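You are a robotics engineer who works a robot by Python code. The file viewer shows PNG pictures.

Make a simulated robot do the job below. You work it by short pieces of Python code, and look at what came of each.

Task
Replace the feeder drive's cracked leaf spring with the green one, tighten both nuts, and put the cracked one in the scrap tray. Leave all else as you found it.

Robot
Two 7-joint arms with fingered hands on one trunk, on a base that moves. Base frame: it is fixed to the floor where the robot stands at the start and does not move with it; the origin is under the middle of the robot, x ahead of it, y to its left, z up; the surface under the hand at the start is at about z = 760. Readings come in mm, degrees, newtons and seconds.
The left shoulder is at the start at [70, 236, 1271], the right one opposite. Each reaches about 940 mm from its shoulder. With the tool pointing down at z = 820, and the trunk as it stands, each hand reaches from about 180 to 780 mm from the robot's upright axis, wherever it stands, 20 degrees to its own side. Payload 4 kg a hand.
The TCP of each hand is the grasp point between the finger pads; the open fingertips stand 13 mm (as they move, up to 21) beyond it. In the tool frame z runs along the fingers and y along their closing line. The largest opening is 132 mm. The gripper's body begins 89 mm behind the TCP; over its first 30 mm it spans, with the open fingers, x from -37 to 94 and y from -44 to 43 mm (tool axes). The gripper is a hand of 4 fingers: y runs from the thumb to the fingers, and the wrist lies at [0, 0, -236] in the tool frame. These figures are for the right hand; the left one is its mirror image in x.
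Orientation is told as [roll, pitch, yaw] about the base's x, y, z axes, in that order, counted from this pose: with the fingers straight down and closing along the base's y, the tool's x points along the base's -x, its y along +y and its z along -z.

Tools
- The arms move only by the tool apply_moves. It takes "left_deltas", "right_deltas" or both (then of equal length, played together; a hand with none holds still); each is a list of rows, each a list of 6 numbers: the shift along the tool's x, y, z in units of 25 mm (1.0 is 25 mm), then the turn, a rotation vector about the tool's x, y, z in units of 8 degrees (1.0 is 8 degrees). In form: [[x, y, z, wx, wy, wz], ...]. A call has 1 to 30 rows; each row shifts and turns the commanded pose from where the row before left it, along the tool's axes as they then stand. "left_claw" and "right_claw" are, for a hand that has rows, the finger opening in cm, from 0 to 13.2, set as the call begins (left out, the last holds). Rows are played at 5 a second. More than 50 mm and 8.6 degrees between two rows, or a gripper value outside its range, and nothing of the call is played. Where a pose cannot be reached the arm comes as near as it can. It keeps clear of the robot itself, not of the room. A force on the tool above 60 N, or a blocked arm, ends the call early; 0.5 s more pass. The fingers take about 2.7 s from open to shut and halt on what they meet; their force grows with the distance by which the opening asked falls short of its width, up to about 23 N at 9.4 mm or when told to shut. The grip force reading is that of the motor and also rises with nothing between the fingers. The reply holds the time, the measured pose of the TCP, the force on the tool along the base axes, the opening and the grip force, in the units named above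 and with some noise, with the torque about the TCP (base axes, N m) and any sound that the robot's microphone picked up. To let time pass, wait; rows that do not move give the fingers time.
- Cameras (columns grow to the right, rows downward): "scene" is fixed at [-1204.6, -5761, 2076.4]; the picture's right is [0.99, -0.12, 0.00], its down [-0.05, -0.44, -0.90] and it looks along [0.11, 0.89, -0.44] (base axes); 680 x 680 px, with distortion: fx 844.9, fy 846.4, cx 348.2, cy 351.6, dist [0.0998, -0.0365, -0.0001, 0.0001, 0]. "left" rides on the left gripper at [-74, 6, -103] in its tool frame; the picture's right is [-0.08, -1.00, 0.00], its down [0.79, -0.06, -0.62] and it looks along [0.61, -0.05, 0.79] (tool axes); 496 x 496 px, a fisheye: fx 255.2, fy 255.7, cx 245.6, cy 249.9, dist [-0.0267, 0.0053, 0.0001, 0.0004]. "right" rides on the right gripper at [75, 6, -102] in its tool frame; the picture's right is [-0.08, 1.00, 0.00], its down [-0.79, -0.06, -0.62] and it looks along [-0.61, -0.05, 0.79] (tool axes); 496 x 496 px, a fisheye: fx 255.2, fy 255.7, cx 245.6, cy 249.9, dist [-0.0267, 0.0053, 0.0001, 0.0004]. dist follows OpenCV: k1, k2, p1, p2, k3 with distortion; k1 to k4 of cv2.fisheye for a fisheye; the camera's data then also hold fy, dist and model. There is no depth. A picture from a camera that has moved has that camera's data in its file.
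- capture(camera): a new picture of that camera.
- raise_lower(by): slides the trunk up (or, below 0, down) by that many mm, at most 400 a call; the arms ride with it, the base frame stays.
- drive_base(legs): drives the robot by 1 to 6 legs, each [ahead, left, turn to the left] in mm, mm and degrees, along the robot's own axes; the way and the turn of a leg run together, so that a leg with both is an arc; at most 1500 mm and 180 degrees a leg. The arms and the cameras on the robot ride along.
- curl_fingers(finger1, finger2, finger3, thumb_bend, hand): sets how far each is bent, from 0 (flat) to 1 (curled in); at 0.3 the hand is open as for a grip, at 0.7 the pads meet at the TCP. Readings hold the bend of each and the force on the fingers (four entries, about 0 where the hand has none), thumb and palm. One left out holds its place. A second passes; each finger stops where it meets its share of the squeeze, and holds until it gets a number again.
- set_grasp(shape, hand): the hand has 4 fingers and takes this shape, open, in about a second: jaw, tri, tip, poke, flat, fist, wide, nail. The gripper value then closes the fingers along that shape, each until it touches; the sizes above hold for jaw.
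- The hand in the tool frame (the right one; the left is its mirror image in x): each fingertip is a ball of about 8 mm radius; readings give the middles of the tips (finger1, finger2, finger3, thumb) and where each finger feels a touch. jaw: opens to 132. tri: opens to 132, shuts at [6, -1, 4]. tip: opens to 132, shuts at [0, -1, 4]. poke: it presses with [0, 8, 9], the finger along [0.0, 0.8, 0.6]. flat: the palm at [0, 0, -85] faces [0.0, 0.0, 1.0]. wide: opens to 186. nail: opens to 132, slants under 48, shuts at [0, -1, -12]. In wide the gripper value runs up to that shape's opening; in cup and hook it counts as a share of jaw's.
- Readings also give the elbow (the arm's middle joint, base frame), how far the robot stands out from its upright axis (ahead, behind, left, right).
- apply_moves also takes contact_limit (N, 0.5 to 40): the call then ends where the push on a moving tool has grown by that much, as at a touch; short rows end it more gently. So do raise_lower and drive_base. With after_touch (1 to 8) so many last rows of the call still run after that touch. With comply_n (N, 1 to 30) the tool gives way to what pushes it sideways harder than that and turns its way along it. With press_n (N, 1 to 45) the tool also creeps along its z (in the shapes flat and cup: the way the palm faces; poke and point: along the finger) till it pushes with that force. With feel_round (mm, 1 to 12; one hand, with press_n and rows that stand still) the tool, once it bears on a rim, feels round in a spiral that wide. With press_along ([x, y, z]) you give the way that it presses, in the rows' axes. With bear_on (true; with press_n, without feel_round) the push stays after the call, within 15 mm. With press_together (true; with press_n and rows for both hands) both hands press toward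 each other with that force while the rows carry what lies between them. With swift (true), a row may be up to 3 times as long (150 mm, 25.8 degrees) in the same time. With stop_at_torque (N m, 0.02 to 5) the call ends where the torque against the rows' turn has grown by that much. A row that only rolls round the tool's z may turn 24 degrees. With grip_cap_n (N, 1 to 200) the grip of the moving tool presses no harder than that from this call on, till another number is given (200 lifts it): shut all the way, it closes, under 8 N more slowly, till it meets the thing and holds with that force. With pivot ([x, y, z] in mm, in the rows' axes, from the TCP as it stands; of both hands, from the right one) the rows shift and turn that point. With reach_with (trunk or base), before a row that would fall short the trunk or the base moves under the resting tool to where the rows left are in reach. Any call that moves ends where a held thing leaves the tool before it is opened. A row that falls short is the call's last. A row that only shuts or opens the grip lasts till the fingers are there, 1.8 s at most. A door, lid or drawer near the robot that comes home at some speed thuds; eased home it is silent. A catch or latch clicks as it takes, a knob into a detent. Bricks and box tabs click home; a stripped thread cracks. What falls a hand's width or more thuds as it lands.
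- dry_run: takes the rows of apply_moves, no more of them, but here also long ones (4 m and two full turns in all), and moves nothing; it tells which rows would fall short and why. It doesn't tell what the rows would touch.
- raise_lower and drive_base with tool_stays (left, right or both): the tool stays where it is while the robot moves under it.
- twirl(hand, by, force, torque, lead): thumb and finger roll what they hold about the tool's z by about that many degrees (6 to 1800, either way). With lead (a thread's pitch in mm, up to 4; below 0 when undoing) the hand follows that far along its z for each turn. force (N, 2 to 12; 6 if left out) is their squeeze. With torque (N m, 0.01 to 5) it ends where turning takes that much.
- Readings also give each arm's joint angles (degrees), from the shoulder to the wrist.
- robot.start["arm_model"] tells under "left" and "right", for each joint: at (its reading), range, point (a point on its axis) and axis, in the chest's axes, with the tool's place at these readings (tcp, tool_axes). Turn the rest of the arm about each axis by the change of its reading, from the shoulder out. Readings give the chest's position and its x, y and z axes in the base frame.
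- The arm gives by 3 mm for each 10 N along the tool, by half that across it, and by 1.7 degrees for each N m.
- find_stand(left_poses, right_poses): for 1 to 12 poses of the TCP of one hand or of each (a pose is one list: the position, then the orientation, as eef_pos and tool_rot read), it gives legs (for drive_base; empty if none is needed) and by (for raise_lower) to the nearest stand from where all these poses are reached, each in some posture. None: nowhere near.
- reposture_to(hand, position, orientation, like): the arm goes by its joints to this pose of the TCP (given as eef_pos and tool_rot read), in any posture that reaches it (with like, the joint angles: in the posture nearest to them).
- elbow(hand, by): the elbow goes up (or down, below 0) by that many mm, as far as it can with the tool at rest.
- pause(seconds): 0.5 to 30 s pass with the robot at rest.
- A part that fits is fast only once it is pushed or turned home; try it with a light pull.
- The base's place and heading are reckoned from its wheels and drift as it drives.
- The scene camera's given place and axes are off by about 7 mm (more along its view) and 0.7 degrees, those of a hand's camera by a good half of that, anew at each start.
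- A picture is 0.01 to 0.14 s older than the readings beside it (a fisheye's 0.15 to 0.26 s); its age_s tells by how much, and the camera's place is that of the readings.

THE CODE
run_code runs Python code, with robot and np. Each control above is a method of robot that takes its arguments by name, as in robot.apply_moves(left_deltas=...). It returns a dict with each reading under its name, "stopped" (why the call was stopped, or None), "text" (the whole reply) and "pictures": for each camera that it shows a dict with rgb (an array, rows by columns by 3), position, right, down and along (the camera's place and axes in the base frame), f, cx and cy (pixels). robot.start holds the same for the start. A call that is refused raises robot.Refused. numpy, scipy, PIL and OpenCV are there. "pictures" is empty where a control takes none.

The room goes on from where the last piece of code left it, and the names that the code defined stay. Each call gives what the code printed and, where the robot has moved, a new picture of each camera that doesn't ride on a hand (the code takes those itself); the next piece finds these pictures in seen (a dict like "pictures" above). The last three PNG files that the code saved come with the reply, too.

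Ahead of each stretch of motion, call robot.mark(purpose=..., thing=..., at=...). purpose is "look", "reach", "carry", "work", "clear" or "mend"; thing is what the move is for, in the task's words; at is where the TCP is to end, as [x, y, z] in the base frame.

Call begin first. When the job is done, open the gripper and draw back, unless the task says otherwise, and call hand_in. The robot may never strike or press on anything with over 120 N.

Request:
begin()

```text
The code runs in /workdir/runs/start0.
time_s: 0.0
left_eef_pos: [484.8, -2.1, 1085.2]
left_tool_rot: [0.1, 0.1, 0.0]
left_contact_force: [-0.1, 0.8, -0.8]
left_moment: [-0.01, -0.04, -0.01]
left_finger_gap: 132.2
left_grip_force: 0.0
left_shape: jaw
left_bend: [0.3, 0.3, 0.3, 0.3]
left_finger forces: [0.1, 0.0, 0.0, 0.1, 0.0, 0.0]
left_fingertips: [[-23.9, 73.6, 5.5], [-0.5, 74.0, 4.9], [22.9, 73.7, 4.5], [-0.3, -76.1, 3.5]]
left_joint angles: [114.6, 11.0, -98.2, 96.9, -83.7, 23.5, -94.5]
left_elbow: [386.7, 273.9, 1412.3]
right_eef_pos: [405.9, -372.1, 1123.3]
right_tool_rot: [0.0, 0.0, 0.1]
right_contact_force: [-0.2, 0.5, -0.8]
right_moment: [0.0, -0.01, 0.0]
right_finger_gap: 132.1
right_grip_force: 0.1
right_shape: jaw
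right_bend: [0.3, 0.3, 0.3, 0.3]
right_finger forces: [0.0, 0.0, 0.1, 0.1, 0.0, 0.1]
right_fingertips: [[23.1, 74.7, 5.0], [-0.6, 73.9, 5.3], [-22.2, 74.7, 5.2], [-0.1, -75.2, 4.5]]
right_joint angles: [-12.4, 126.4, 23.1, 124.3, -73.7, 32.7, 50.7]
right_elbow: [143.3, -509.0, 1474.9]
trunk travel left (down, up): [-750.0, 190.0]
robot x, y, heading: [-3.0, -3.7, 0.1]
stands out: [586.0, 288.0, 329.0, 595.0]
chest position: [3.3, -1.7, 1270.9]
chest axes: [[1.0, 0.0, -0.0031], [0.0, 1.0, 0.0014], [0.0031, -0.0014, 1.0]]
at 0 s; pictures: scene
```

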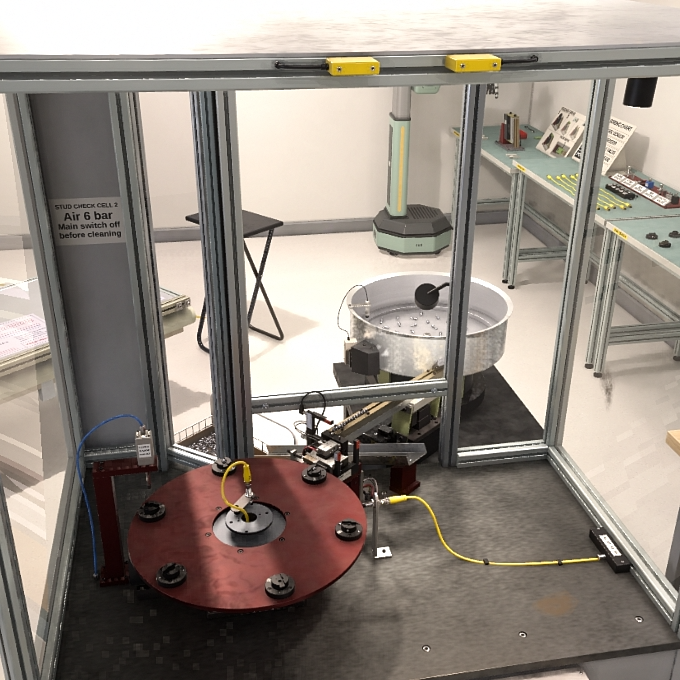

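```python
from PIL import Image
import cv2, json
print(robot.start.keys())
def save(p,name,scale=2):
    im=Image.fromarray(p['rgb'])
    if scale!=1: im=im.resize((int(im.width*scale),int(im.height*scale)),Image.LANCZOS)
    im.save(name)
L=robot.capture(camera='left'); R=robot.capture(camera='right')
print(L['text'])
pl=L['pictures']['left']; pr=R['pictures']['right']
print({k:v for k,v in pl.items() if k!='rgb'})
save(pl,'l.png'); save(pr,'r.png')
s=robot.start['pictures']['scene']
Image.fromarray(s['rgb'][60:300,440:680]).resize((960,960),Image.LANCZOS).save('s.png')
print(robot.start['arm_model'])
```

```text
dict_keys(['stopped', 'text', 'time_s', 'left_eef_pos', 'left_tool_rot', 'left_contact_force', 'left_moment', 'left_finger_gap', 'left_grip_force', 'left_shape', 'left_bend', 'left_finger forces', 'left_fingertips', 'left_joint angles', 'left_elbow', 'right_eef_pos', 'right_tool_rot', 'right_contact_force', 'right_moment', 'right_finger_gap', 'right_grip_force', 'right_shape', 'right_bend', 'right_finger forces', 'right_fingertips', 'right_joint angles', 'right_elbow', 'trunk travel left (down, up)', 'robot x, y, heading', 'stands out', 'chest position', 'chest axes', 'pictures', 'arm_model'])
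taken
{'position': array([ 559.2,    4.5, 1189.1]), 'right': array([ 7.830e-02, -9.969e-01, -7.000e-04]), 'down': array([-0.7838, -0.0619,  0.6179]), 'along': array([-0.616 , -0.0478, -0.7862]), 'f': 255.2, 'cx': 245.6, 'cy': 249.9, 'fy': 255.7, 'dist': array([-0.0267,  0.0053,  0.0001,  0.0004]), 'model': 'fisheye', 'age_s': 0.187}
{'left': {'at': [114.62, 10.96, -98.21, 96.87, -83.69, 23.46, -94.52], 'range': [[-66.0, 170.0], [-23.0, 147.0], [-147.0, 147.0], [2.0, 144.0], [-84.0, 84.0], [-115.0, 115.0], [-172.0, 172.0]], 'point': [[66.0, 164.0, 0.3], [66.0, 237.3, 0.2], [158.9, 257.1, 43.0], [382.9, 273.0, 141.6], [445.8, -1.4, 126.7], [477.3, 0.9, 54.8], [477.6, 0.8, -0.2]], 'axis': [[0.0, -1.0, 0.0014], [-0.4195, 0.0013, 0.9078], [-0.8912, -0.1907, -0.4116], [0.3905, 0.139, -0.91], [-0.9124, -0.0731, -0.4027], [-0.0789, 0.9969, -0.0023], [-0.0052, 0.0019, 1.0]], 'slides': [False, False, False, False, False, False, False], 'tcp': [478.6, 0.5, -181.5], 'tool_axes': [[-1.0, 0.0, -0.0052], [0.0, 1.0, -0.0019], [0.0052, -0.0019, -1.0]]}, 'right': {'at': [-12.35, 126.42, 23.1, 124.32, -73.71, 32.69, 50.69], 'range': [[-66.0, 170.0], [-23.0, 147.0], [-147.0, 147.0], [2.0, 144.0], [-84.0, 84.0], [-115.0, 115.0], [-172.0, 172.0]], 'point': [[66.0, -160.5, 0.7], [66.0, -233.7, 0.8], [79.1, -317.5, 61.4], [139.8, -505.7, 206.4], [363.9, -341.4, 158.1], [397.0, -368.4, 92.3], [397.3, -368.6, 37.3]], 'axis': [[0.0, -1.0, 0.0014], [-0.9775, 0.0003, 0.2109], [0.1252, -0.8039, 0.5815], [-0.2275, 0.5472, 0.8055], [0.6479, -0.5325, 0.5447], [0.6339, 0.7734, 0.0019], [0.0055, -0.002, -1.0]], 'slides': [False, False, False, False, False, False, False], 'tcp': [398.3, -368.9, -144.1], 'tool_axes': [[-1.0, 0.0006, -0.0055], [0.0006, 1.0, -0.002], [0.0055, -0.002, -1.0]]}}
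at 0 s; pictures: l.png, r.png, s.png
```

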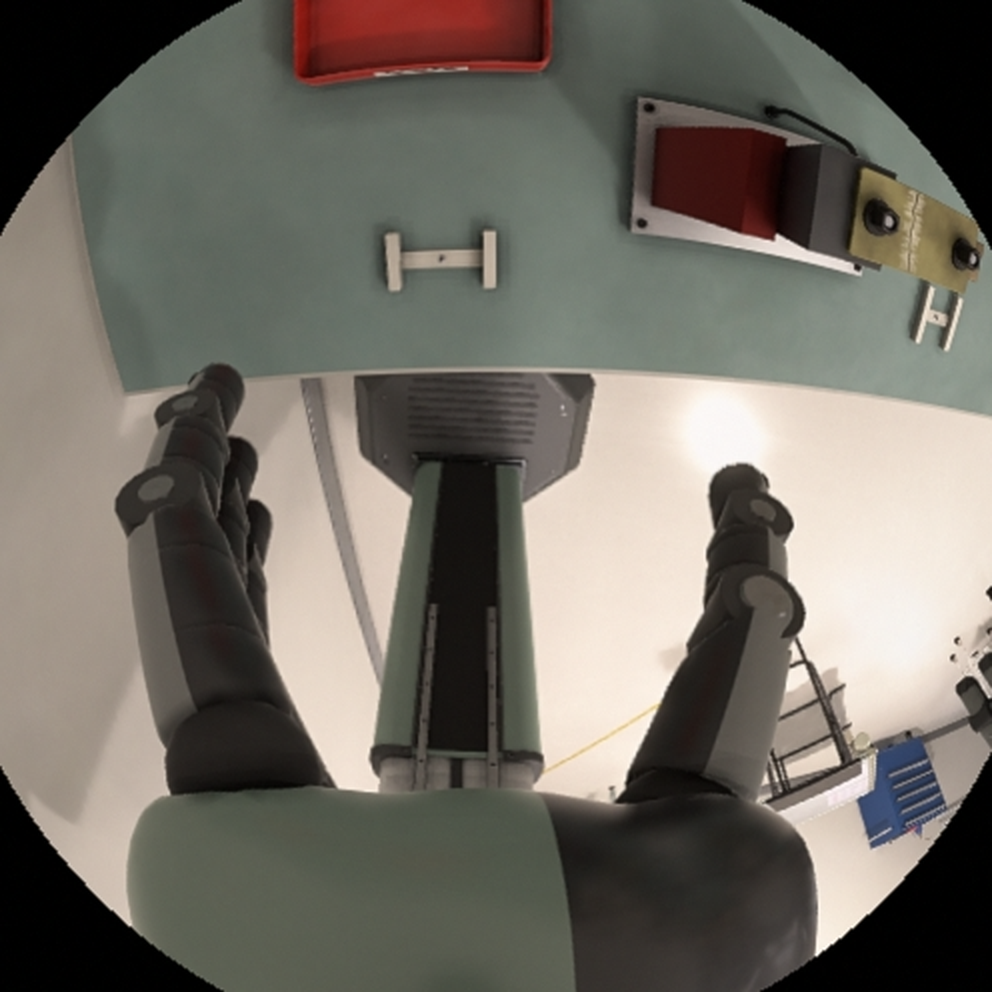

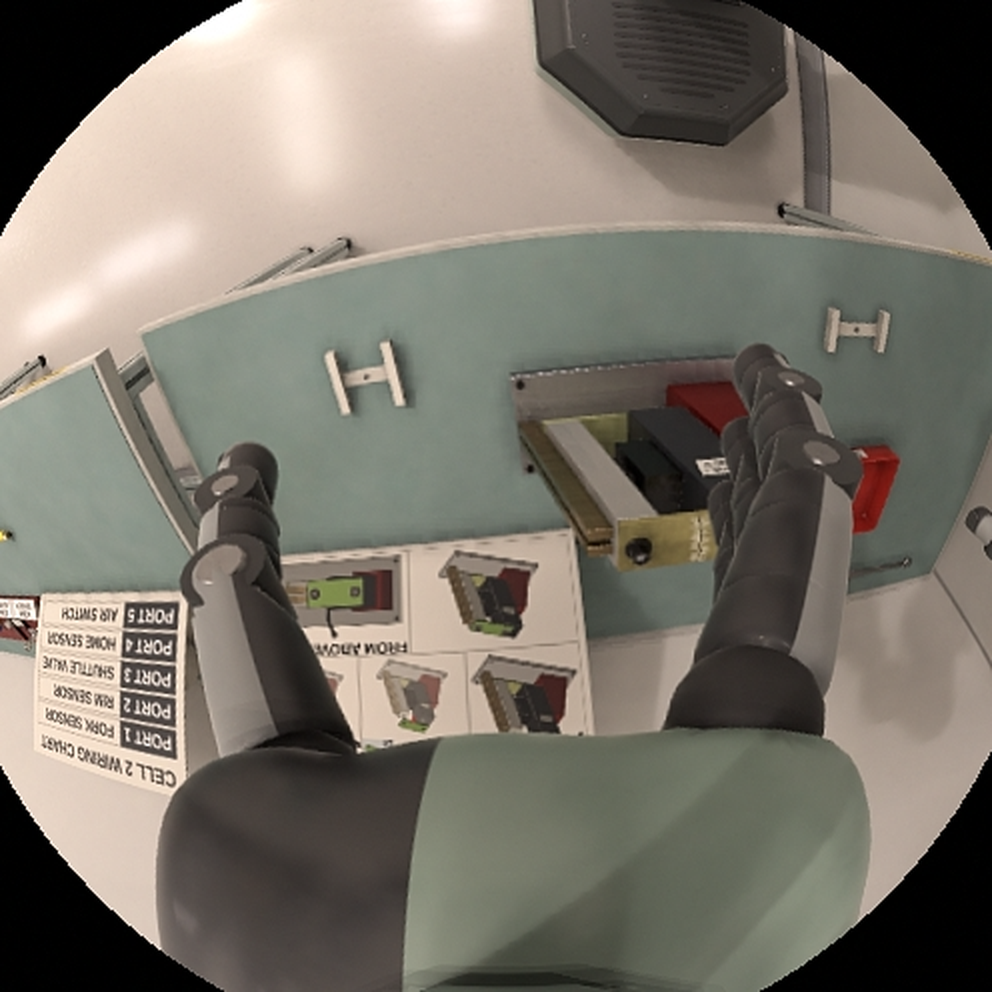

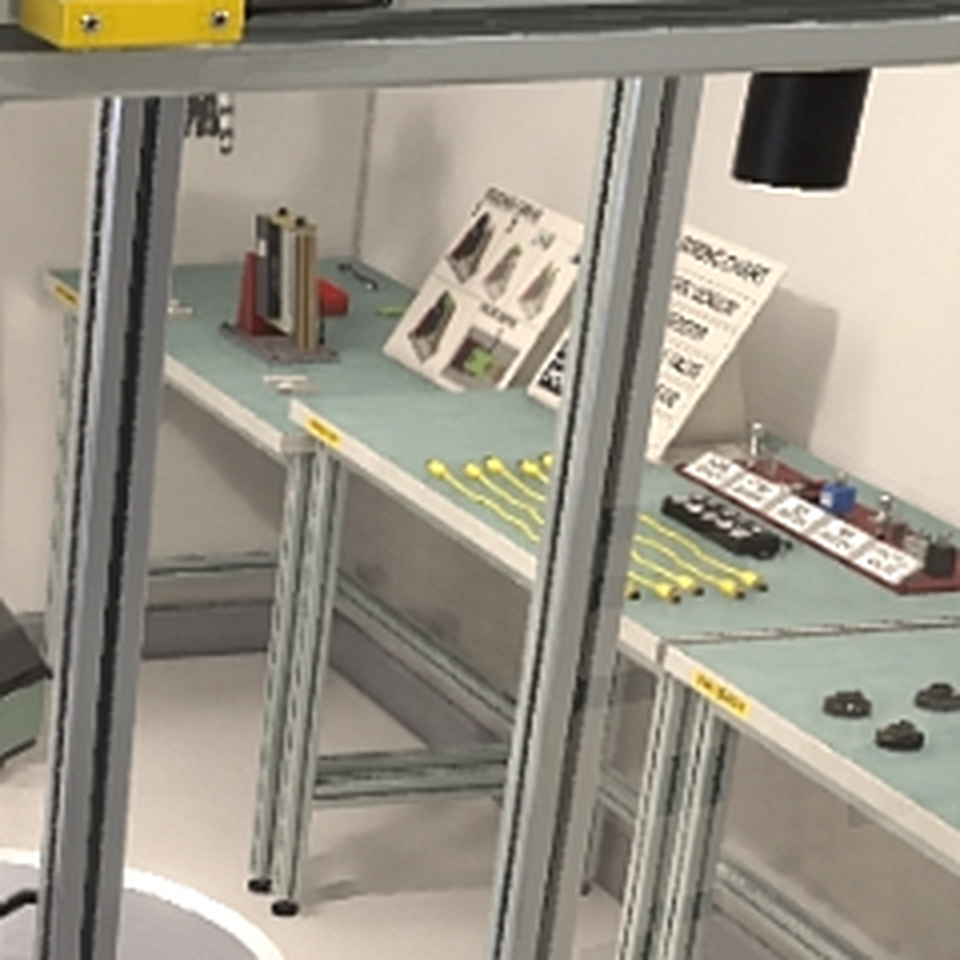

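```python
from scipy.spatial.transform import Rotation as Rot
np.set_printoptions(precision=2,suppress=True,linewidth=160)
def project(p,P):
    P=np.atleast_2d(np.asarray(P,float)); d=P-np.asarray(p['position'])
    x=d@np.asarray(p['right']); y=d@np.asarray(p['down']); z=d@np.asarray(p['along'])
    k=np.asarray(p['dist'])
    if p.get('model')=='fisheye':
        r=np.hypot(x,y); th=np.arctan2(r,z)
        td=th*(1+k[0]*th**2+k[1]*th**4+k[2]*th**6+k[3]*th**8)
        s=td/np.maximum(r,1e-9)
        return np.stack([p['f']*x*s+p['cx'],p['fy']*y*s+p['cy']],-1)
    else:
        a=x/z;b=y/z;r2=a*a+b*b
        f=1+k[0]*r2+k[1]*r2**2+k[4]*r2**3
        aa=a*f+2*k[2]*a*b+k[3]*(r2+2*a*a); bb=b*f+k[2]*(r2+2*b*b)+2*k[3]*a*b
        return np.stack([p['f']*aa+p['cx'],p['fy']*bb+p['cy']],-1)
def ray(p,uv):
    u,v=uv; k=np.asarray(p['dist'])
    a=(u-p['cx'])/p['f']; b=(v-p['cy'])/p['fy']
    if p.get('model')=='fisheye':
        td=np.hypot(a,b); th=td
        for _ in range(20): th=td/(1+k[0]*th**2+k[1]*th**4+k[2]*th**6+k[3]*th**8)
        s=np.sin(th)/max(td,1e-9); d=np.array([a*s,b*s,np.cos(th)])
    else:
        x,y=a,b
        for _ in range(20):
            r2=x*x+y*y; f=1+k[0]*r2+k[1]*r2**2; x=a/f;y=b/f
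        d=np.array([x,y,1.]); d/=np.linalg.norm(d)
    w=d[0]*np.asarray(p['right'])+d[1]*np.asarray(p['down'])+d[2]*np.asarray(p['along'])
    return w/np.linalg.norm(w)
def onz(p,uv,z):
    d=ray(p,uv); o=np.asarray(p['position']); return o+d*(z-o[2])/d[2]
def tri(obs):
    A=np.zeros((3,3));b=np.zeros(3)
    for p,uv in obs:
        d=ray(p,uv); M=np.eye(3)-np.outer(d,d); A+=M; b+=M@np.asarray(p['position'])
    X=np.linalg.solve(A,b)
    return X,[float(np.linalg.norm(np.cross(X-np.asarray(p['position']),ray(p,uv)))) for p,uv in obs]
def ortho(p,c,z,half,name=None,n=900,grid=None,gain=1.0):
    # top view: up=+x, left=+y
    t=(np.arange(n)+.5)/n*2*half-half
    X=c[0]-t[:,None]+0*t[None,:]; Y=c[1]-t[None,:]+0*t[:,None]
    uv=project(p,np.stack([X.ravel(),Y.ravel(),np.full(n*n,z)],-1)).reshape(n,n,2).astype(np.float32)
    im=cv2.remap(p['rgb'],uv[...,0],uv[...,1],cv2.INTER_CUBIC)
    if gain!=1: im=np.clip(255*(im/255.)**(1/gain),0,255).astype(np.uint8)
    if grid:
        im=im.copy()
        for gx in np.arange(np.ceil((c[0]-half)/grid)*grid,c[0]+half,grid):
            r=int((c[0]-gx+half)/(2*half)*n); cv2.line(im,(0,r),(14,r),(255,255,0),1); cv2.putText(im,f'{gx:.0f}',(16,r+4),0,.45,(255,255,0),1)
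            for gy in np.arange(np.ceil((c[1]-half)/grid)*grid,c[1]+half,grid):
                q=int((c[1]-gy+half)/(2*half)*n); cv2.drawMarker(im,(q,r),(0,255,255),cv2.MARKER_CROSS,5,1)
        for gy in np.arange(np.ceil((c[1]-half)/grid)*grid,c[1]+half,grid):
            q=int((c[1]-gy+half)/(2*half)*n); cv2.line(im,(q,0),(q,14),(255,255,0),1); cv2.putText(im,f'{gy:.0f}',(q-15,28),0,.45,(255,255,0),1)
    if name: Image.fromarray(im).save(name)
    return im
def persp(p,target,fov,name=None,up=(0,0,1),n=900,gain=1.0):
    o=np.asarray(p['position']); a=np.asarray(target,float)-o; a/=np.linalg.norm(a)
    r=np.cross(a,up); r/=np.linalg.norm(r); d=np.cross(a,r)
    t=((np.arange(n)+.5)/n*2-1)*np.tan(np.radians(fov/2))
    P=o+100*(a[None,None]+t[None,:,None]*r+t[:,None,None]*d)
    uv=project(p,P.reshape(-1,3)).reshape(n,n,2).astype(np.float32)
    im=cv2.remap(p['rgb'],uv[...,0],uv[...,1],cv2.INTER_CUBIC)
    if gain!=1: im=np.clip(255*(im/255.)**(1/gain),0,255).astype(np.uint8)
    if name: Image.fromarray(im).save(name)
    return im
def crop(p,c,h,name=None,n=900,gain=1.0,marks=None):
    t=(np.arange(n)+.5)/n*2*h-h
    U=(c[0]+t[None,:]+0*t[:,None]).astype(np.float32); V=(c[1]+t[:,None]+0*t[None,:]).astype(np.float32)
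    im=cv2.remap(p['rgb'],U,V,cv2.INTER_CUBIC)
    if gain!=1: im=np.clip(255*(im/255.)**(1/gain),0,255).astype(np.uint8)
    im=im.copy(); st=10 if h<=70 else 20
    if h<=25: st=5
    for u in np.arange(np.ceil((c[0]-h)/st)*st,c[0]+h,st):
        q=int((u-c[0]+h)/(2*h)*n); cv2.line(im,(q,0),(q,10),(255,255,0),1); cv2.putText(im,f'{u:.0f}',(q-12,24),0,.45,(255,255,0),1)
    for v in np.arange(np.ceil((c[1]-h)/st)*st,c[1]+h,st):
        q=int((v-c[1]+h)/(2*h)*n); cv2.line(im,(0,q),(10,q),(255,255,0),1); cv2.putText(im,f'{v:.0f}',(12,q+4),0,.45,(255,255,0),1)
    if marks is not None:
        for u,v in np.atleast_2d(marks):
            cv2.drawMarker(im,(int((u-c[0]+h)/(2*h)*n),int((v-c[1]+h)/(2*h)*n)),(0,255,255),cv2.MARKER_CROSS,11,1)
    if name: Image.fromarray(im).save(name)
    return im
def multi(cam,k=6):
    ps=[robot.capture(camera=cam)['pictures'][cam] for _ in range(k)]
    p=dict(ps[-1]); p['rgb']=np.mean([q['rgb'].astype(float) for q in ps],0).round().astype(np.uint8)
    for key in ['position','right','down','along']: p[key]=np.mean([np.asarray(q[key]) for q in ps],0)
    return p
pl0=multi('left'); pr0=multi('right')
print(tri([(pl0,(965/2,254/2)),(pr0,(639/2,550/2))]))
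print(tri([(pl0,(441/2,259/2)),(pr0,(856/2,329/2))]))
print(tri([(pl0,(936/2,317/2)),(pr0,(366/2,377/2))]))
crop(pl0,(440,110),60,'a.png',gain=1.3); crop(pr0,(320,250),70,'b.png',gain=1.3)
persp(pr0,onz(pr0,(215,325),850),50,'c.png')
```

```text
(array([ 589.12, -276.01,  962.55]), [0.781815832807962, 0.7818158328078675])
(array([477.56,  37.23, 762.97]), [4.363634070296313, 4.3636340702962295])
(array([ 526.24, -507.27,  758.73]), [0.33163724478248907, 0.33163724478231243])
at 0 s; pictures: a.png, b.png, c.png
```

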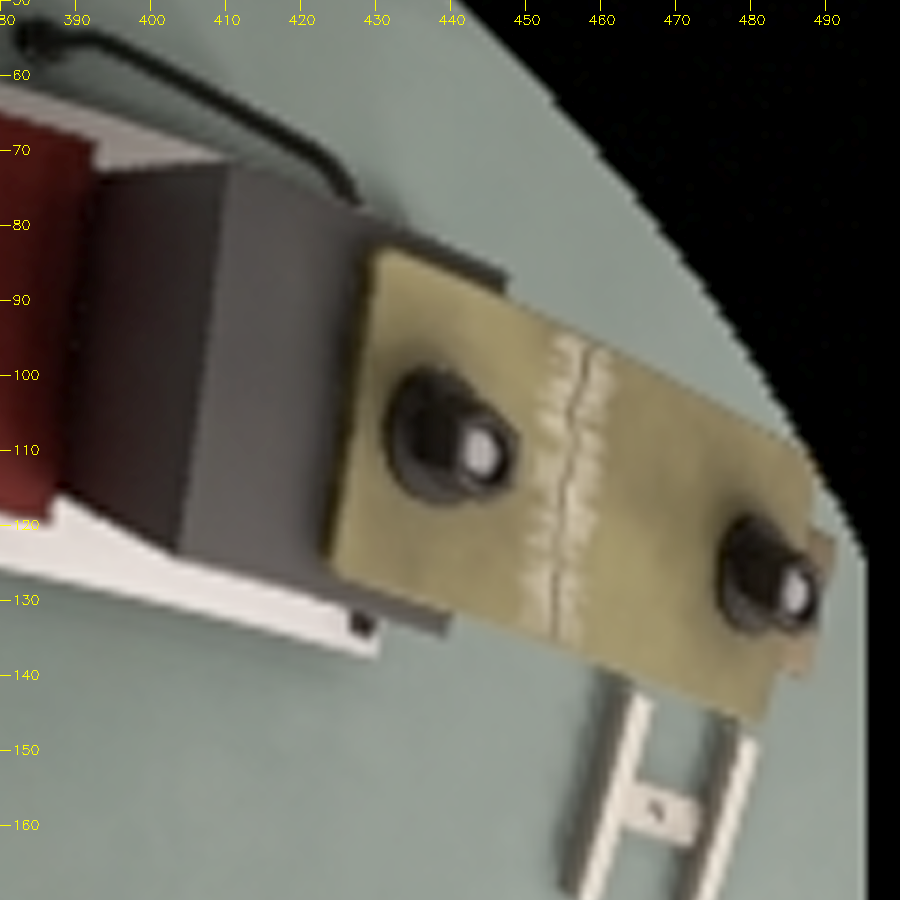

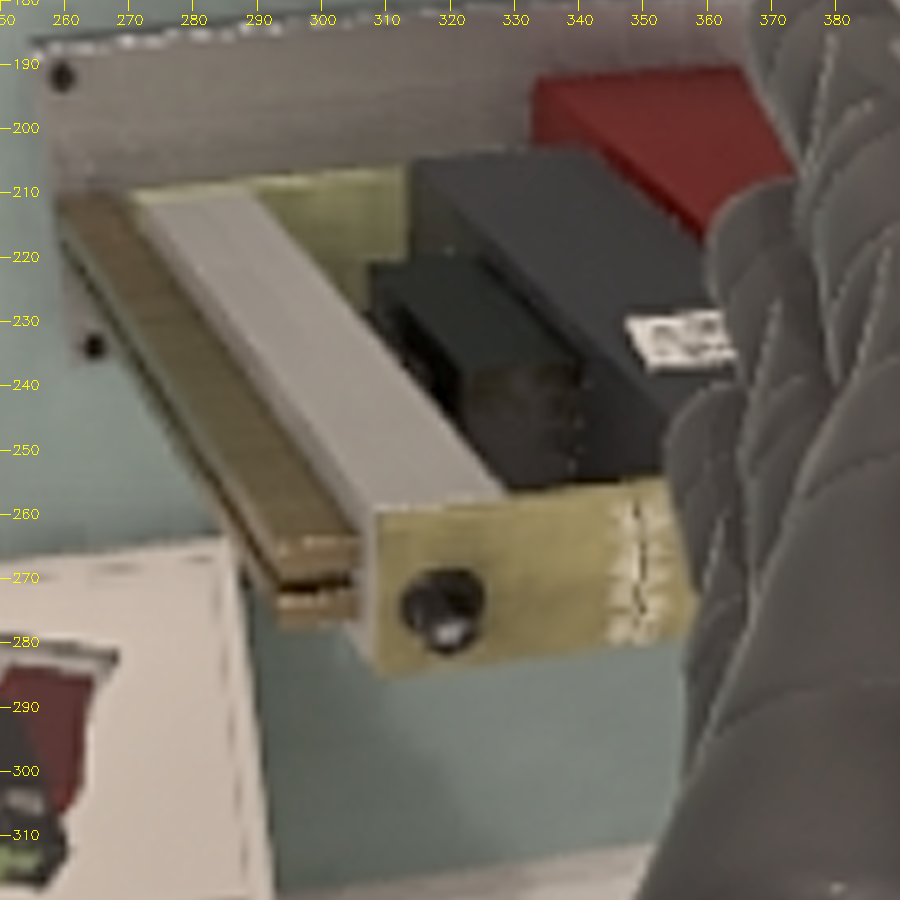

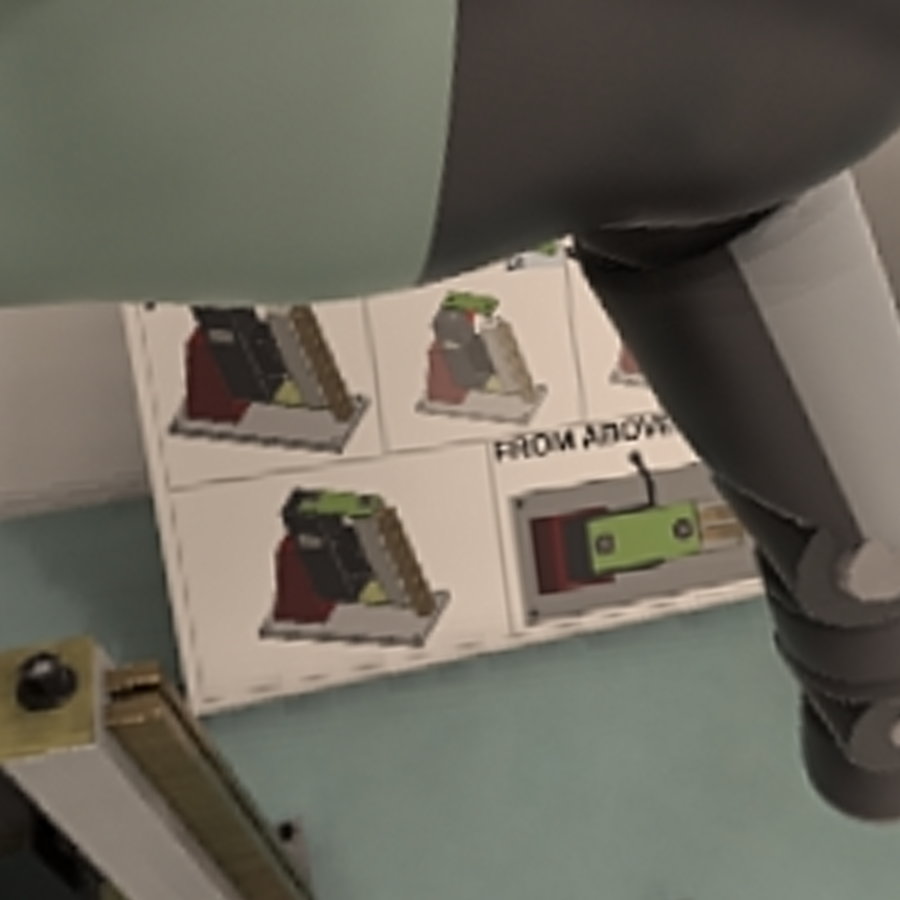

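```python
ps0=multi('scene',8)
crop(ps0,(540,140),45,'a.png')
crop(pr0,(440,265),45,'b.png',gain=1.3)
ortho(pr0,(650,-150),760,500,'c.png',grid=100)
print(project(ps0,[[589,-276,962],[477,37,763],[526,-507,759]]))
```

```text
[[520.09 121.41]
 [488.02 142.53]
 [518.15 161.66]]
at 0 s; pictures: a.png, b.png, c.png
```

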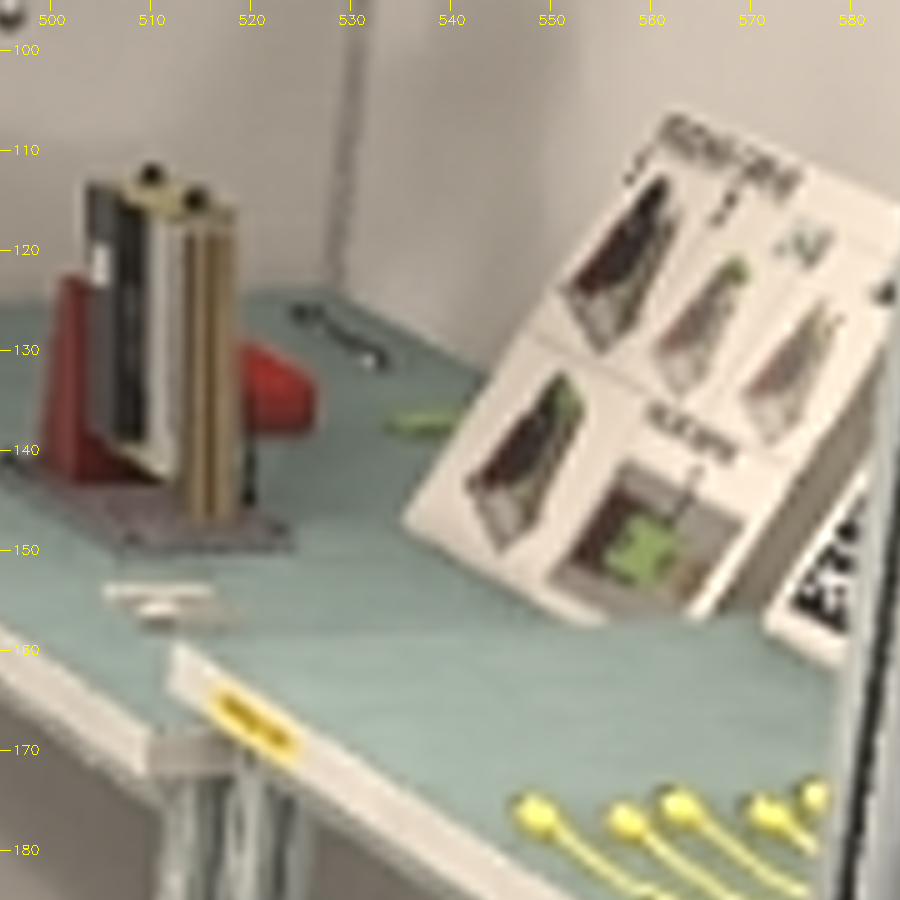

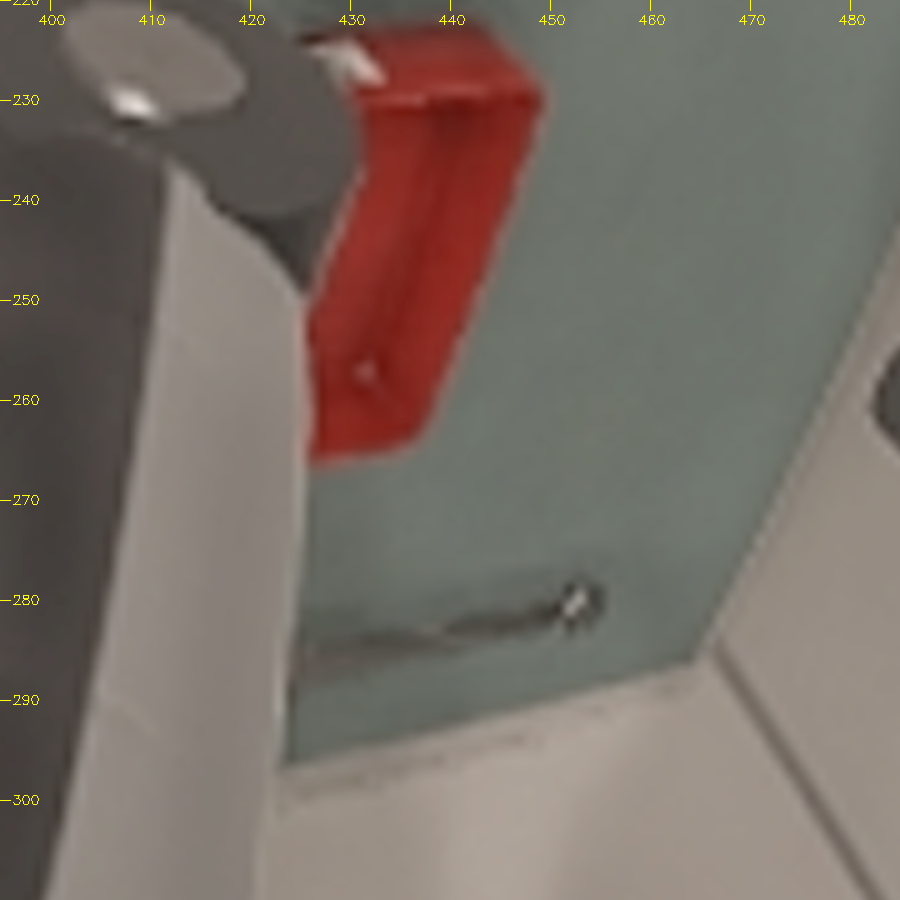

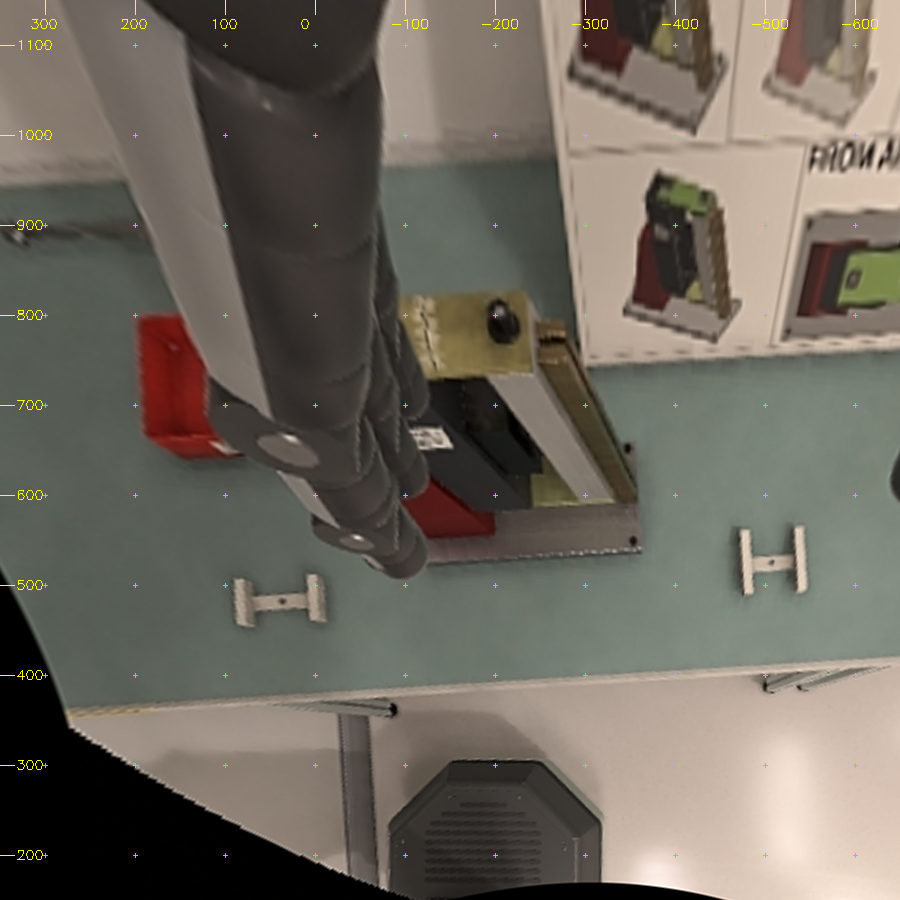

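```python
off=np.array([520.09-514.5,121.41-115.0])
print(off, np.array([518.15,161.66])-np.array([511.3,155.3]))
off=np.array([6.2,6.4])
for n,uv in dict(sp1=(525,126.5),sp2=(532.3,131),g1=(534,137.3),g2=(541,137),card=(535.3,147.3),corner=(528,124),tray=(526,138.5)).items():
    print(n,onz(ps0,np.array(uv)+off,760))
print(onz(pr0,(452.5,280.5),765),onz(pr0,(425,286),765),onz(pr0,(465,286),760))
ortho(pl0,(560,-50),760,330,'a.png',grid=50)
ortho(pl0,(590,-230),955,80,'b.png',grid=10)
ortho(pr0,(590,-230),955,80,'c.png',grid=10)
```

```text
[5.59 6.41] [6.85 6.36]
sp1 [870.8  306.28 760.  ]
sp2 [875.11 153.25 760.  ]
g1 [823.74 -40.68 760.  ]
g2 [873.55 -39.64 760.  ]
card [ 739.06 -324.99  760.  ]
corner [918.68 385.7  760.  ]
tray [758.79 -67.19 760.  ]
[882.74 322.54 765.  ] [885.86 183.94 765.  ] [936.43 438.81 760.  ]
at 0 s; pictures: a.png, b.png, c.png
```

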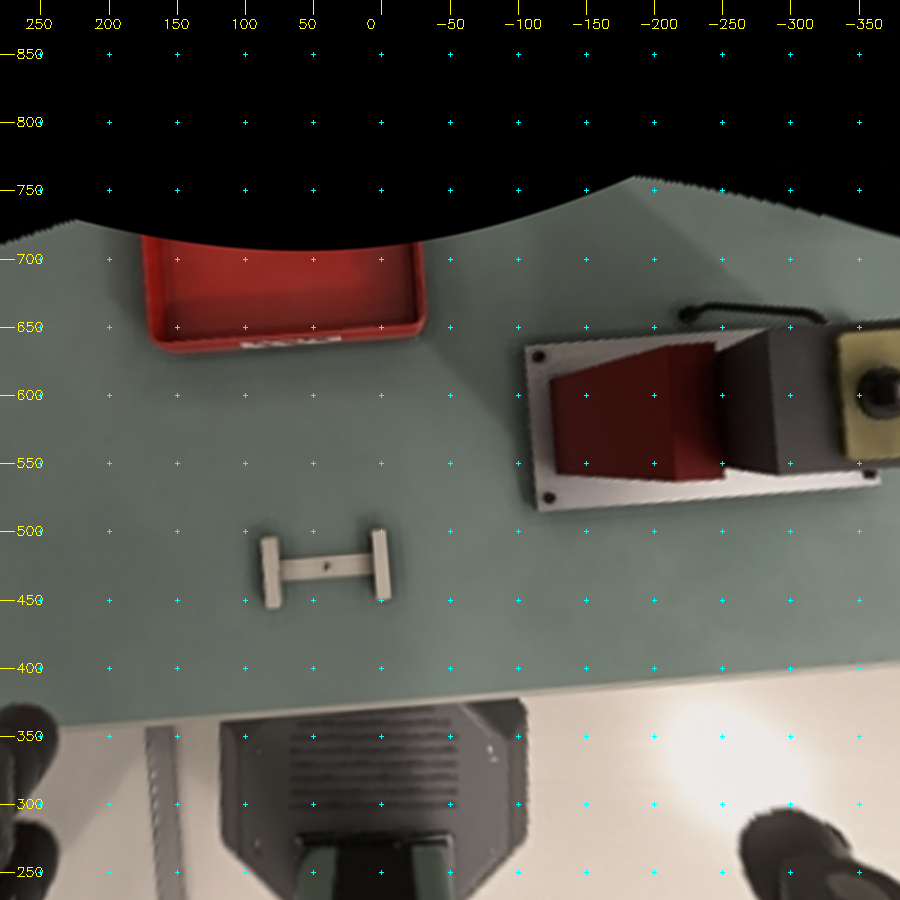

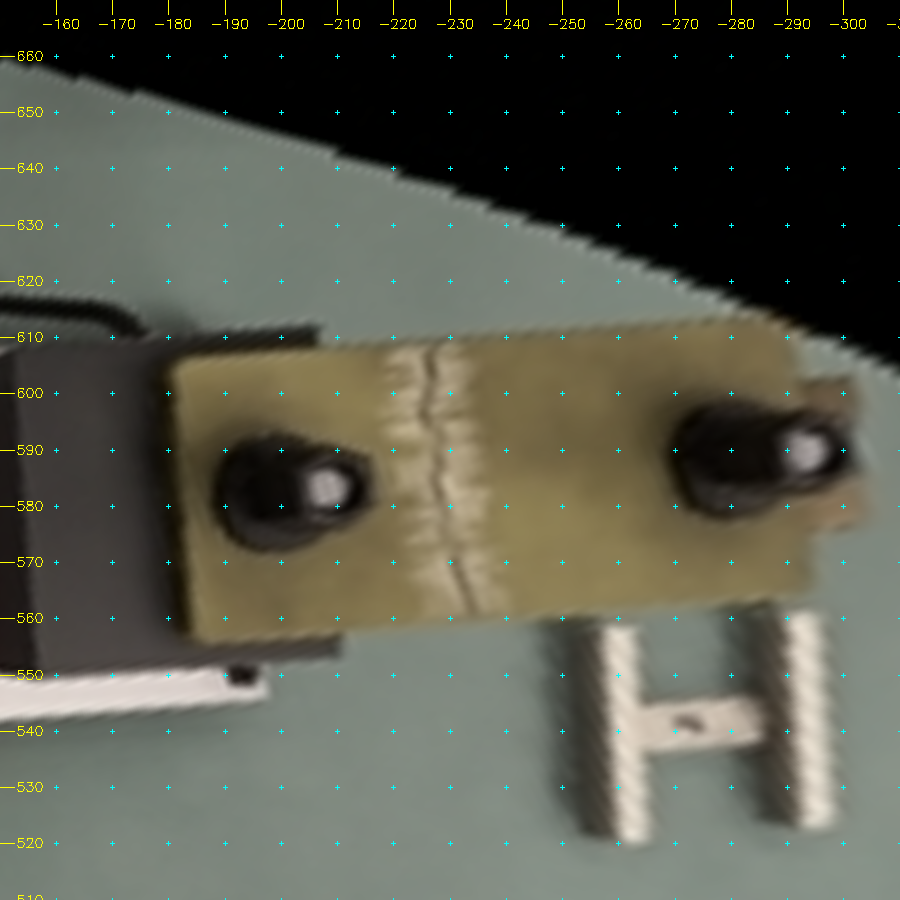

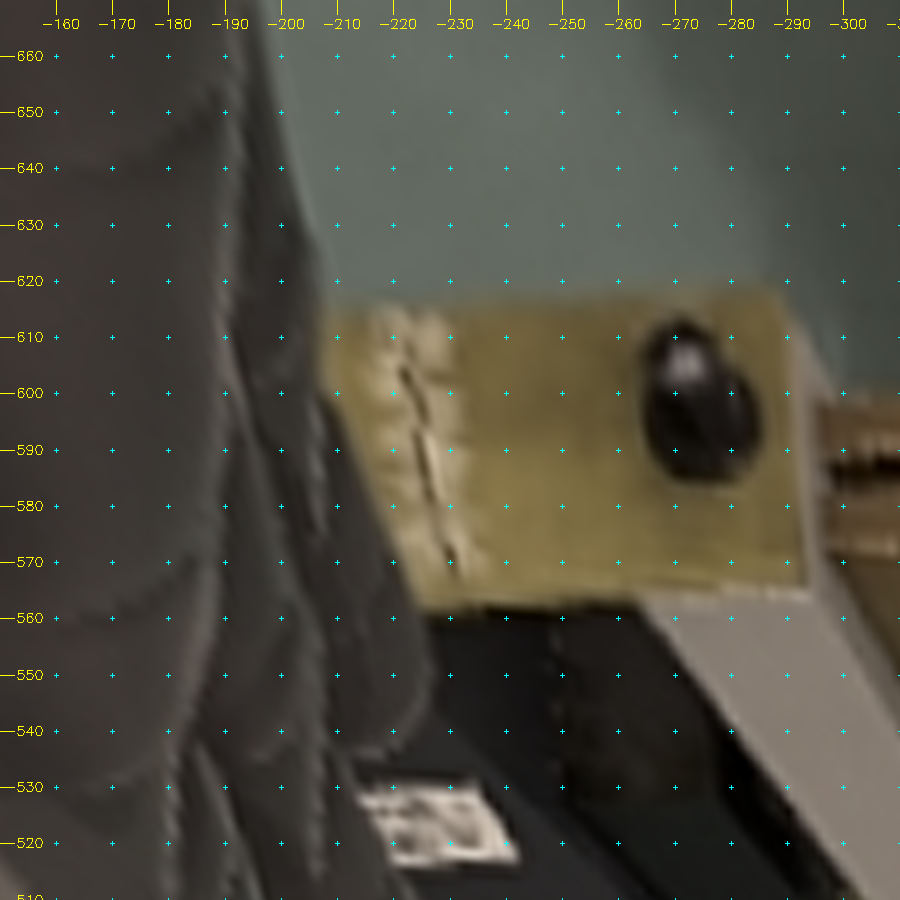

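```python
from scipy.optimize import least_squares
AM=robot.start['arm_model']
R0=np.array([[-1,0,0],[0,1,0],[0,0,-1.]])
def Rtool(rpy): return Rot.from_euler('xyz',rpy,degrees=True).as_matrix()@R0
def rpy_of(Rm): return Rot.from_matrix(Rm@R0.T).as_euler('xyz',degrees=True)
def fk(hand,q):
    m=AM[hand]; Rm=np.eye(3); t=np.zeros(3); pts=[]
    for i in range(7):
        a=np.array(m['axis'][i]); a=a/np.linalg.norm(a); p=np.array(m['point'][i])
        pts.append(Rm@p+t)
        r=Rot.from_rotvec(a*np.radians(q[i]-m['at'][i])).as_matrix()
        t=Rm@(p-r@p)+t; Rm=Rm@r
    return Rm@np.array(m['tcp'])+t, Rm@np.array(m['tool_axes']).T, pts
def ik(hand,pos,rpy,chest,q0):
    m=AM[hand]; lo,hi=np.array(m['range']).T; Rt=Rtool(rpy); q0=np.clip(q0,lo+1,hi-1)
    def f(q):
        p,Rm,_=fk(hand,q)
        return np.r_[p+chest-pos,300*Rot.from_matrix(Rm@Rt.T).as_rotvec(),0.02*(q-q0)]
    s=least_squares(f,q0,bounds=(lo,hi))
    return s.x,np.linalg.norm(s.fun[:6]),fk(hand,s.x)[2][3]+chest
ql=np.array(robot.start['left_joint angles']); qr=np.array(robot.start['right_joint angles'])
for ch in [(150,0,1271),(190,0,1271),(190,0,1200),(220,0,1271)]:
    ch=np.array(ch,float); print(ch)
    for h,pos,rpy,q0 in [('left',(885,245,762),(0,0,90),ql),('left',(510,-277,965),(0,0,0),ql),('right',(850,-40,762),(0,0,0),qr),('right',(850,-40,762),(0,0,90),qr),('right',(585,-237,960),(0,0,90),qr),('right',(585,-198,965),(0,0,0),qr),('right',(690,70,800),(0,0,90),qr)]:
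        print('  ',h,pos,rpy,*ik(h,np.array(pos),rpy,ch,q0))
print(robot.find_stand(left_poses=[[885,245,762,0,0,90],[510,-277,965,0,0,0]],right_poses=[[850,-40,762,0,0,90],[585,-237,960,0,0,90],[690,70,800,0,0,90]]))
```

```text
[ 150.    0. 1271.]
   left (885, 245, 762) (0, 0, 90) [  76.28    1.47 -147.     16.44  -44.56   43.97  -46.49] 28.824316842563814 [ 547.93  228.88 1164.19]
   left (510, -277, 965) (0, 0, 0) [ 93.73 -23.   -92.52  76.48 -80.57   3.84 -80.02] 46.727109652653084 [ 522.92   72.67 1291.01]
   right (850, -40, 762) (0, 0, 0) [-66.   147.    37.01 102.57 -27.35   6.15  67.76] 247.6441930896463 [ 501.47 -406.98 1372.72]
   right (850, -40, 762) (0, 0, 90) [-66.   147.    37.01 102.57 -27.35   6.14 -22.24] 247.68349376116421 [ 501.47 -406.98 1372.72]
   right (585, -237, 960) (0, 0, 90) [-46.69 146.68  30.32 124.73 -45.22  12.99 -12.5 ] 0.007534865953863705 [ 451.58 -411.11 1458.16]
   right (585, -198, 965) (0, 0, 0) [-52.42 147.    41.39 124.17 -52.25  12.47  81.82] 0.008028777842045294 [ 469.71 -405.33 1438.77]
   right (690, 70, 800) (0, 0, 90) [-66.   147.    45.03 118.06 -32.15   1.12 -10.63] 232.76711358340177 [ 501.93 -404.2  1376.08]
[ 190.    0. 1271.]
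   left (885, 245, 762) (0, 0, 90) [  76.39    1.39 -147.     18.    -47.81   44.85  -47.88] 1.2045057962516734 [ 588.11  228.42 1164.79]
   left (510, -277, 965) (0, 0, 0) [ 93.77 -23.   -92.06  82.83 -80.18   3.43 -73.69] 49.38434492830008 [ 562.88   72.66 1291.45]
   right (850, -40, 762) (0, 0, 0) [-66.   147.    36.82 105.43 -28.03   5.06  69.16] 229.6329351031028 [ 541.45 -407.04 1372.65]
   right (850, -40, 762) (0, 0, 90) [-66.   147.    36.83 105.42 -28.03   5.06 -20.84] 229.67218095771776 [ 541.45 -407.04 1372.65]
   right (585, -237, 960) (0, 0, 90) [-45.29 143.24  31.16 132.36 -47.41   9.02  -9.48] 0.007494904833272679 [ 479.04 -428.4  1456.32]
   right (585, -198, 965) (0, 0, 0) [-49.44 146.32  39.51 132.09 -50.46   9.53  86.72] 0.008875982375263101 [ 499.25 -409.56 1449.57]
   right (690, 70, 800) (0, 0, 90) [-66.   147.    44.99 121.43 -32.62  -0.25  -8.58] 223.5173704164291 [ 541.93 -404.21 1376.06]
[ 190.    0. 1200.]
   left (885, 245, 762) (0, 0, 90) [  85.31    7.44 -128.92   28.52  -64.27   31.27  -60.02] 0.0539282855336278 [ 601.04  257.94 1153.12]
   left (510, -277, 965) (0, 0, 0) [112.81 -23.   -94.36  85.72 -71.41  20.82 -67.37] 45.504707842236556 [ 540.08   72.86 1318.31]
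   right (850, -40, 762) (0, 0, 0) [-66.   147.    43.36 103.65 -34.84   7.7   69.6 ] 191.94435580275695 [ 541.87 -404.75 1304.35]
   right (850, -40, 762) (0, 0, 90) [-66.   147.    43.37 103.65 -34.84   7.69 -20.4 ] 191.98987480743588 [ 541.87 -404.75 1304.35]
   right (585, -237, 960) (0, 0, 90) [-33.94 141.54  33.53 133.85 -51.8   20.29  -9.1 ] 0.006438259336816708 [ 434.93 -435.94 1421.68]
   right (585, -198, 965) (0, 0, 0) [-38.33 144.65  41.91 133.42 -53.51  21.02  87.22] 0.007892560843386857 [ 456.93 -417.37 1418.96]
   right (690, 70, 800) (0, 0, 90) [-66.   147.    53.01 120.86 -40.01   3.01  -5.55] 190.45095934582702 [ 542.   -401.8  1308.71]
[ 220.    0. 1271.]
   left (885, 245, 762) (0, 0, 90) [  77.36   11.59 -115.85   31.48  -63.84   16.55  -63.4 ] 0.031554715081326346 [ 620.92  279.24 1183.06]
   left (510, -277, 965) (0, 0, 0) [ 93.82 -23.   -91.8   87.46 -79.57   3.17 -69.05] 53.39336301912111 [ 592.85   72.65 1291.87]
   right (850, -40, 762) (0, 0, 0) [-66.   147.    36.66 107.69 -28.5    4.13  70.29] 217.2115749663718 [ 571.44 -407.11 1372.58]
   right (850, -40, 762) (0, 0, 90) [-66.   147.    36.66 107.69 -28.5    4.13 -19.71] 217.25060340775286 [ 571.44 -407.1  1372.58]
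   right (585, -237, 960) (0, 0, 90) [-44.49 140.89  31.74 137.94 -49.01   6.17  -6.89] 0.0076338582380247495 [ 500.68 -439.82 1453.81]
   right (585, -198, 965) (0, 0, 0) [-48.17 145.49  39.32 137.75 -50.28   7.08  90.33] 0.010378332368395653 [ 523.34 -413.94 1453.13]
   right (690, 70, 800) (0, 0, 90) [-66.   147.    44.92 124.03 -32.88  -1.35  -7.01] 217.94914433469575 [ 571.93 -404.24 1376.03]
{'stopped': None, 'text': 'legs: None\nby: None', 'legs': None, 'by': None, 'pictures': {}}
at 0 s; pictures: scene
```

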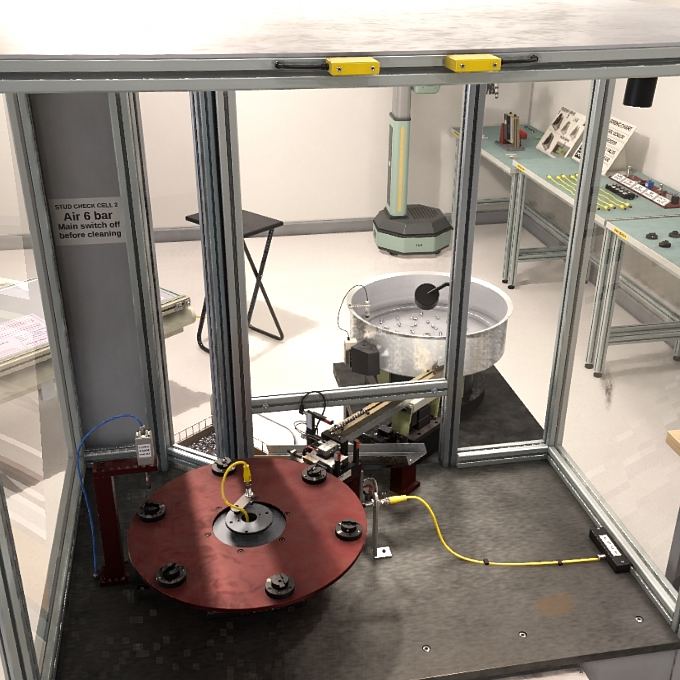

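```python
for n,uv in dict(legL=(783,210),legR1=(347,243),legR2=(308,252),skirt=(818,205)).items(): print(n,onz(pr0,np.array(uv)/2,0))
for z in (100,200,300):
    print(z,[onz(pr0,np.array(uv)/2,z) for uv in [(622,135),(728,143),(787,92),(538,65)]])
for z in (200,300): print('col',z,onz(pl0,(420/2,462/2),z),onz(pl0,(522/2,462/2),z))
for x in (40,60,80,100):
    for uv in [(420,462),(522,462),(375,750),(540,757)]:
        d=ray(pl0,np.array(uv)/2); o=pl0['position']; print(x,uv,o+d*(x-o[0])/d[0],end=' | ')
    print()
crop(ps0,(430,170),100,'a.png')
ortho(pr0,(200,-100),0,800,'b.png',grid=100)
```

```text
legL [412.62 374.54   0.  ]
legR1 [ 480.14 -722.95    0.  ]
legR2 [ 483.8  -826.21    0.  ]
skirt [380.81 487.93   0.  ]
100 [array([267.69, -85.45, 100.  ]), array([261.83, 161.31, 100.  ]), array([103.19, 320.09, 100.  ]), array([ 106.21, -251.77,  100.  ])]
200 [array([ 273.19, -110.29,  200.  ]), array([267.85, 114.55, 200.  ]), array([123.31, 259.22, 200.  ]), array([ 126.06, -261.83,  200.  ])]
300 [array([ 278.69, -135.13,  300.  ]), array([273.87,  67.79, 300.  ]), array([143.42, 198.35, 300.  ]), array([ 145.91, -271.89,  300.  ])]
col 200 [-116.57  119.96  200.  ] [ -98.33 -118.61  200.  ]
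col 300 [-48.25 108.29 300.  ] [ -31.85 -106.16  300.  ]
40 (420, 462) [ 40.    93.21 429.16] | 40 (522, 462) [ 40.   -92.71 408.08] | 40 (375, 750) [ 40.    88.55 971.08] | 40 (540, 757) [ 40.   -88.86 969.06] | 
60 (420, 462) [ 60.    89.79 458.44] | 60 (522, 462) [ 60.   -88.97 438.17] | 60 (375, 750) [ 60.    85.31 979.47] | 60 (540, 757) [ 60.   -85.27 977.54] | 
80 (420, 462) [ 80.    86.38 487.71] | 80 (522, 462) [ 80.   -85.22 468.25] | 80 (375, 750) [ 80.    82.08 987.87] | 80 (540, 757) [ 80.   -81.67 986.01] | 
100 (420, 462) [100.    82.96 516.98] | 100 (522, 462) [100.   -81.48 498.34] | 100 (375, 750) [100.    78.84 996.27] | 100 (540, 757) [100.   -78.07 994.49] |
at 0 s; pictures: a.png, b.png
```

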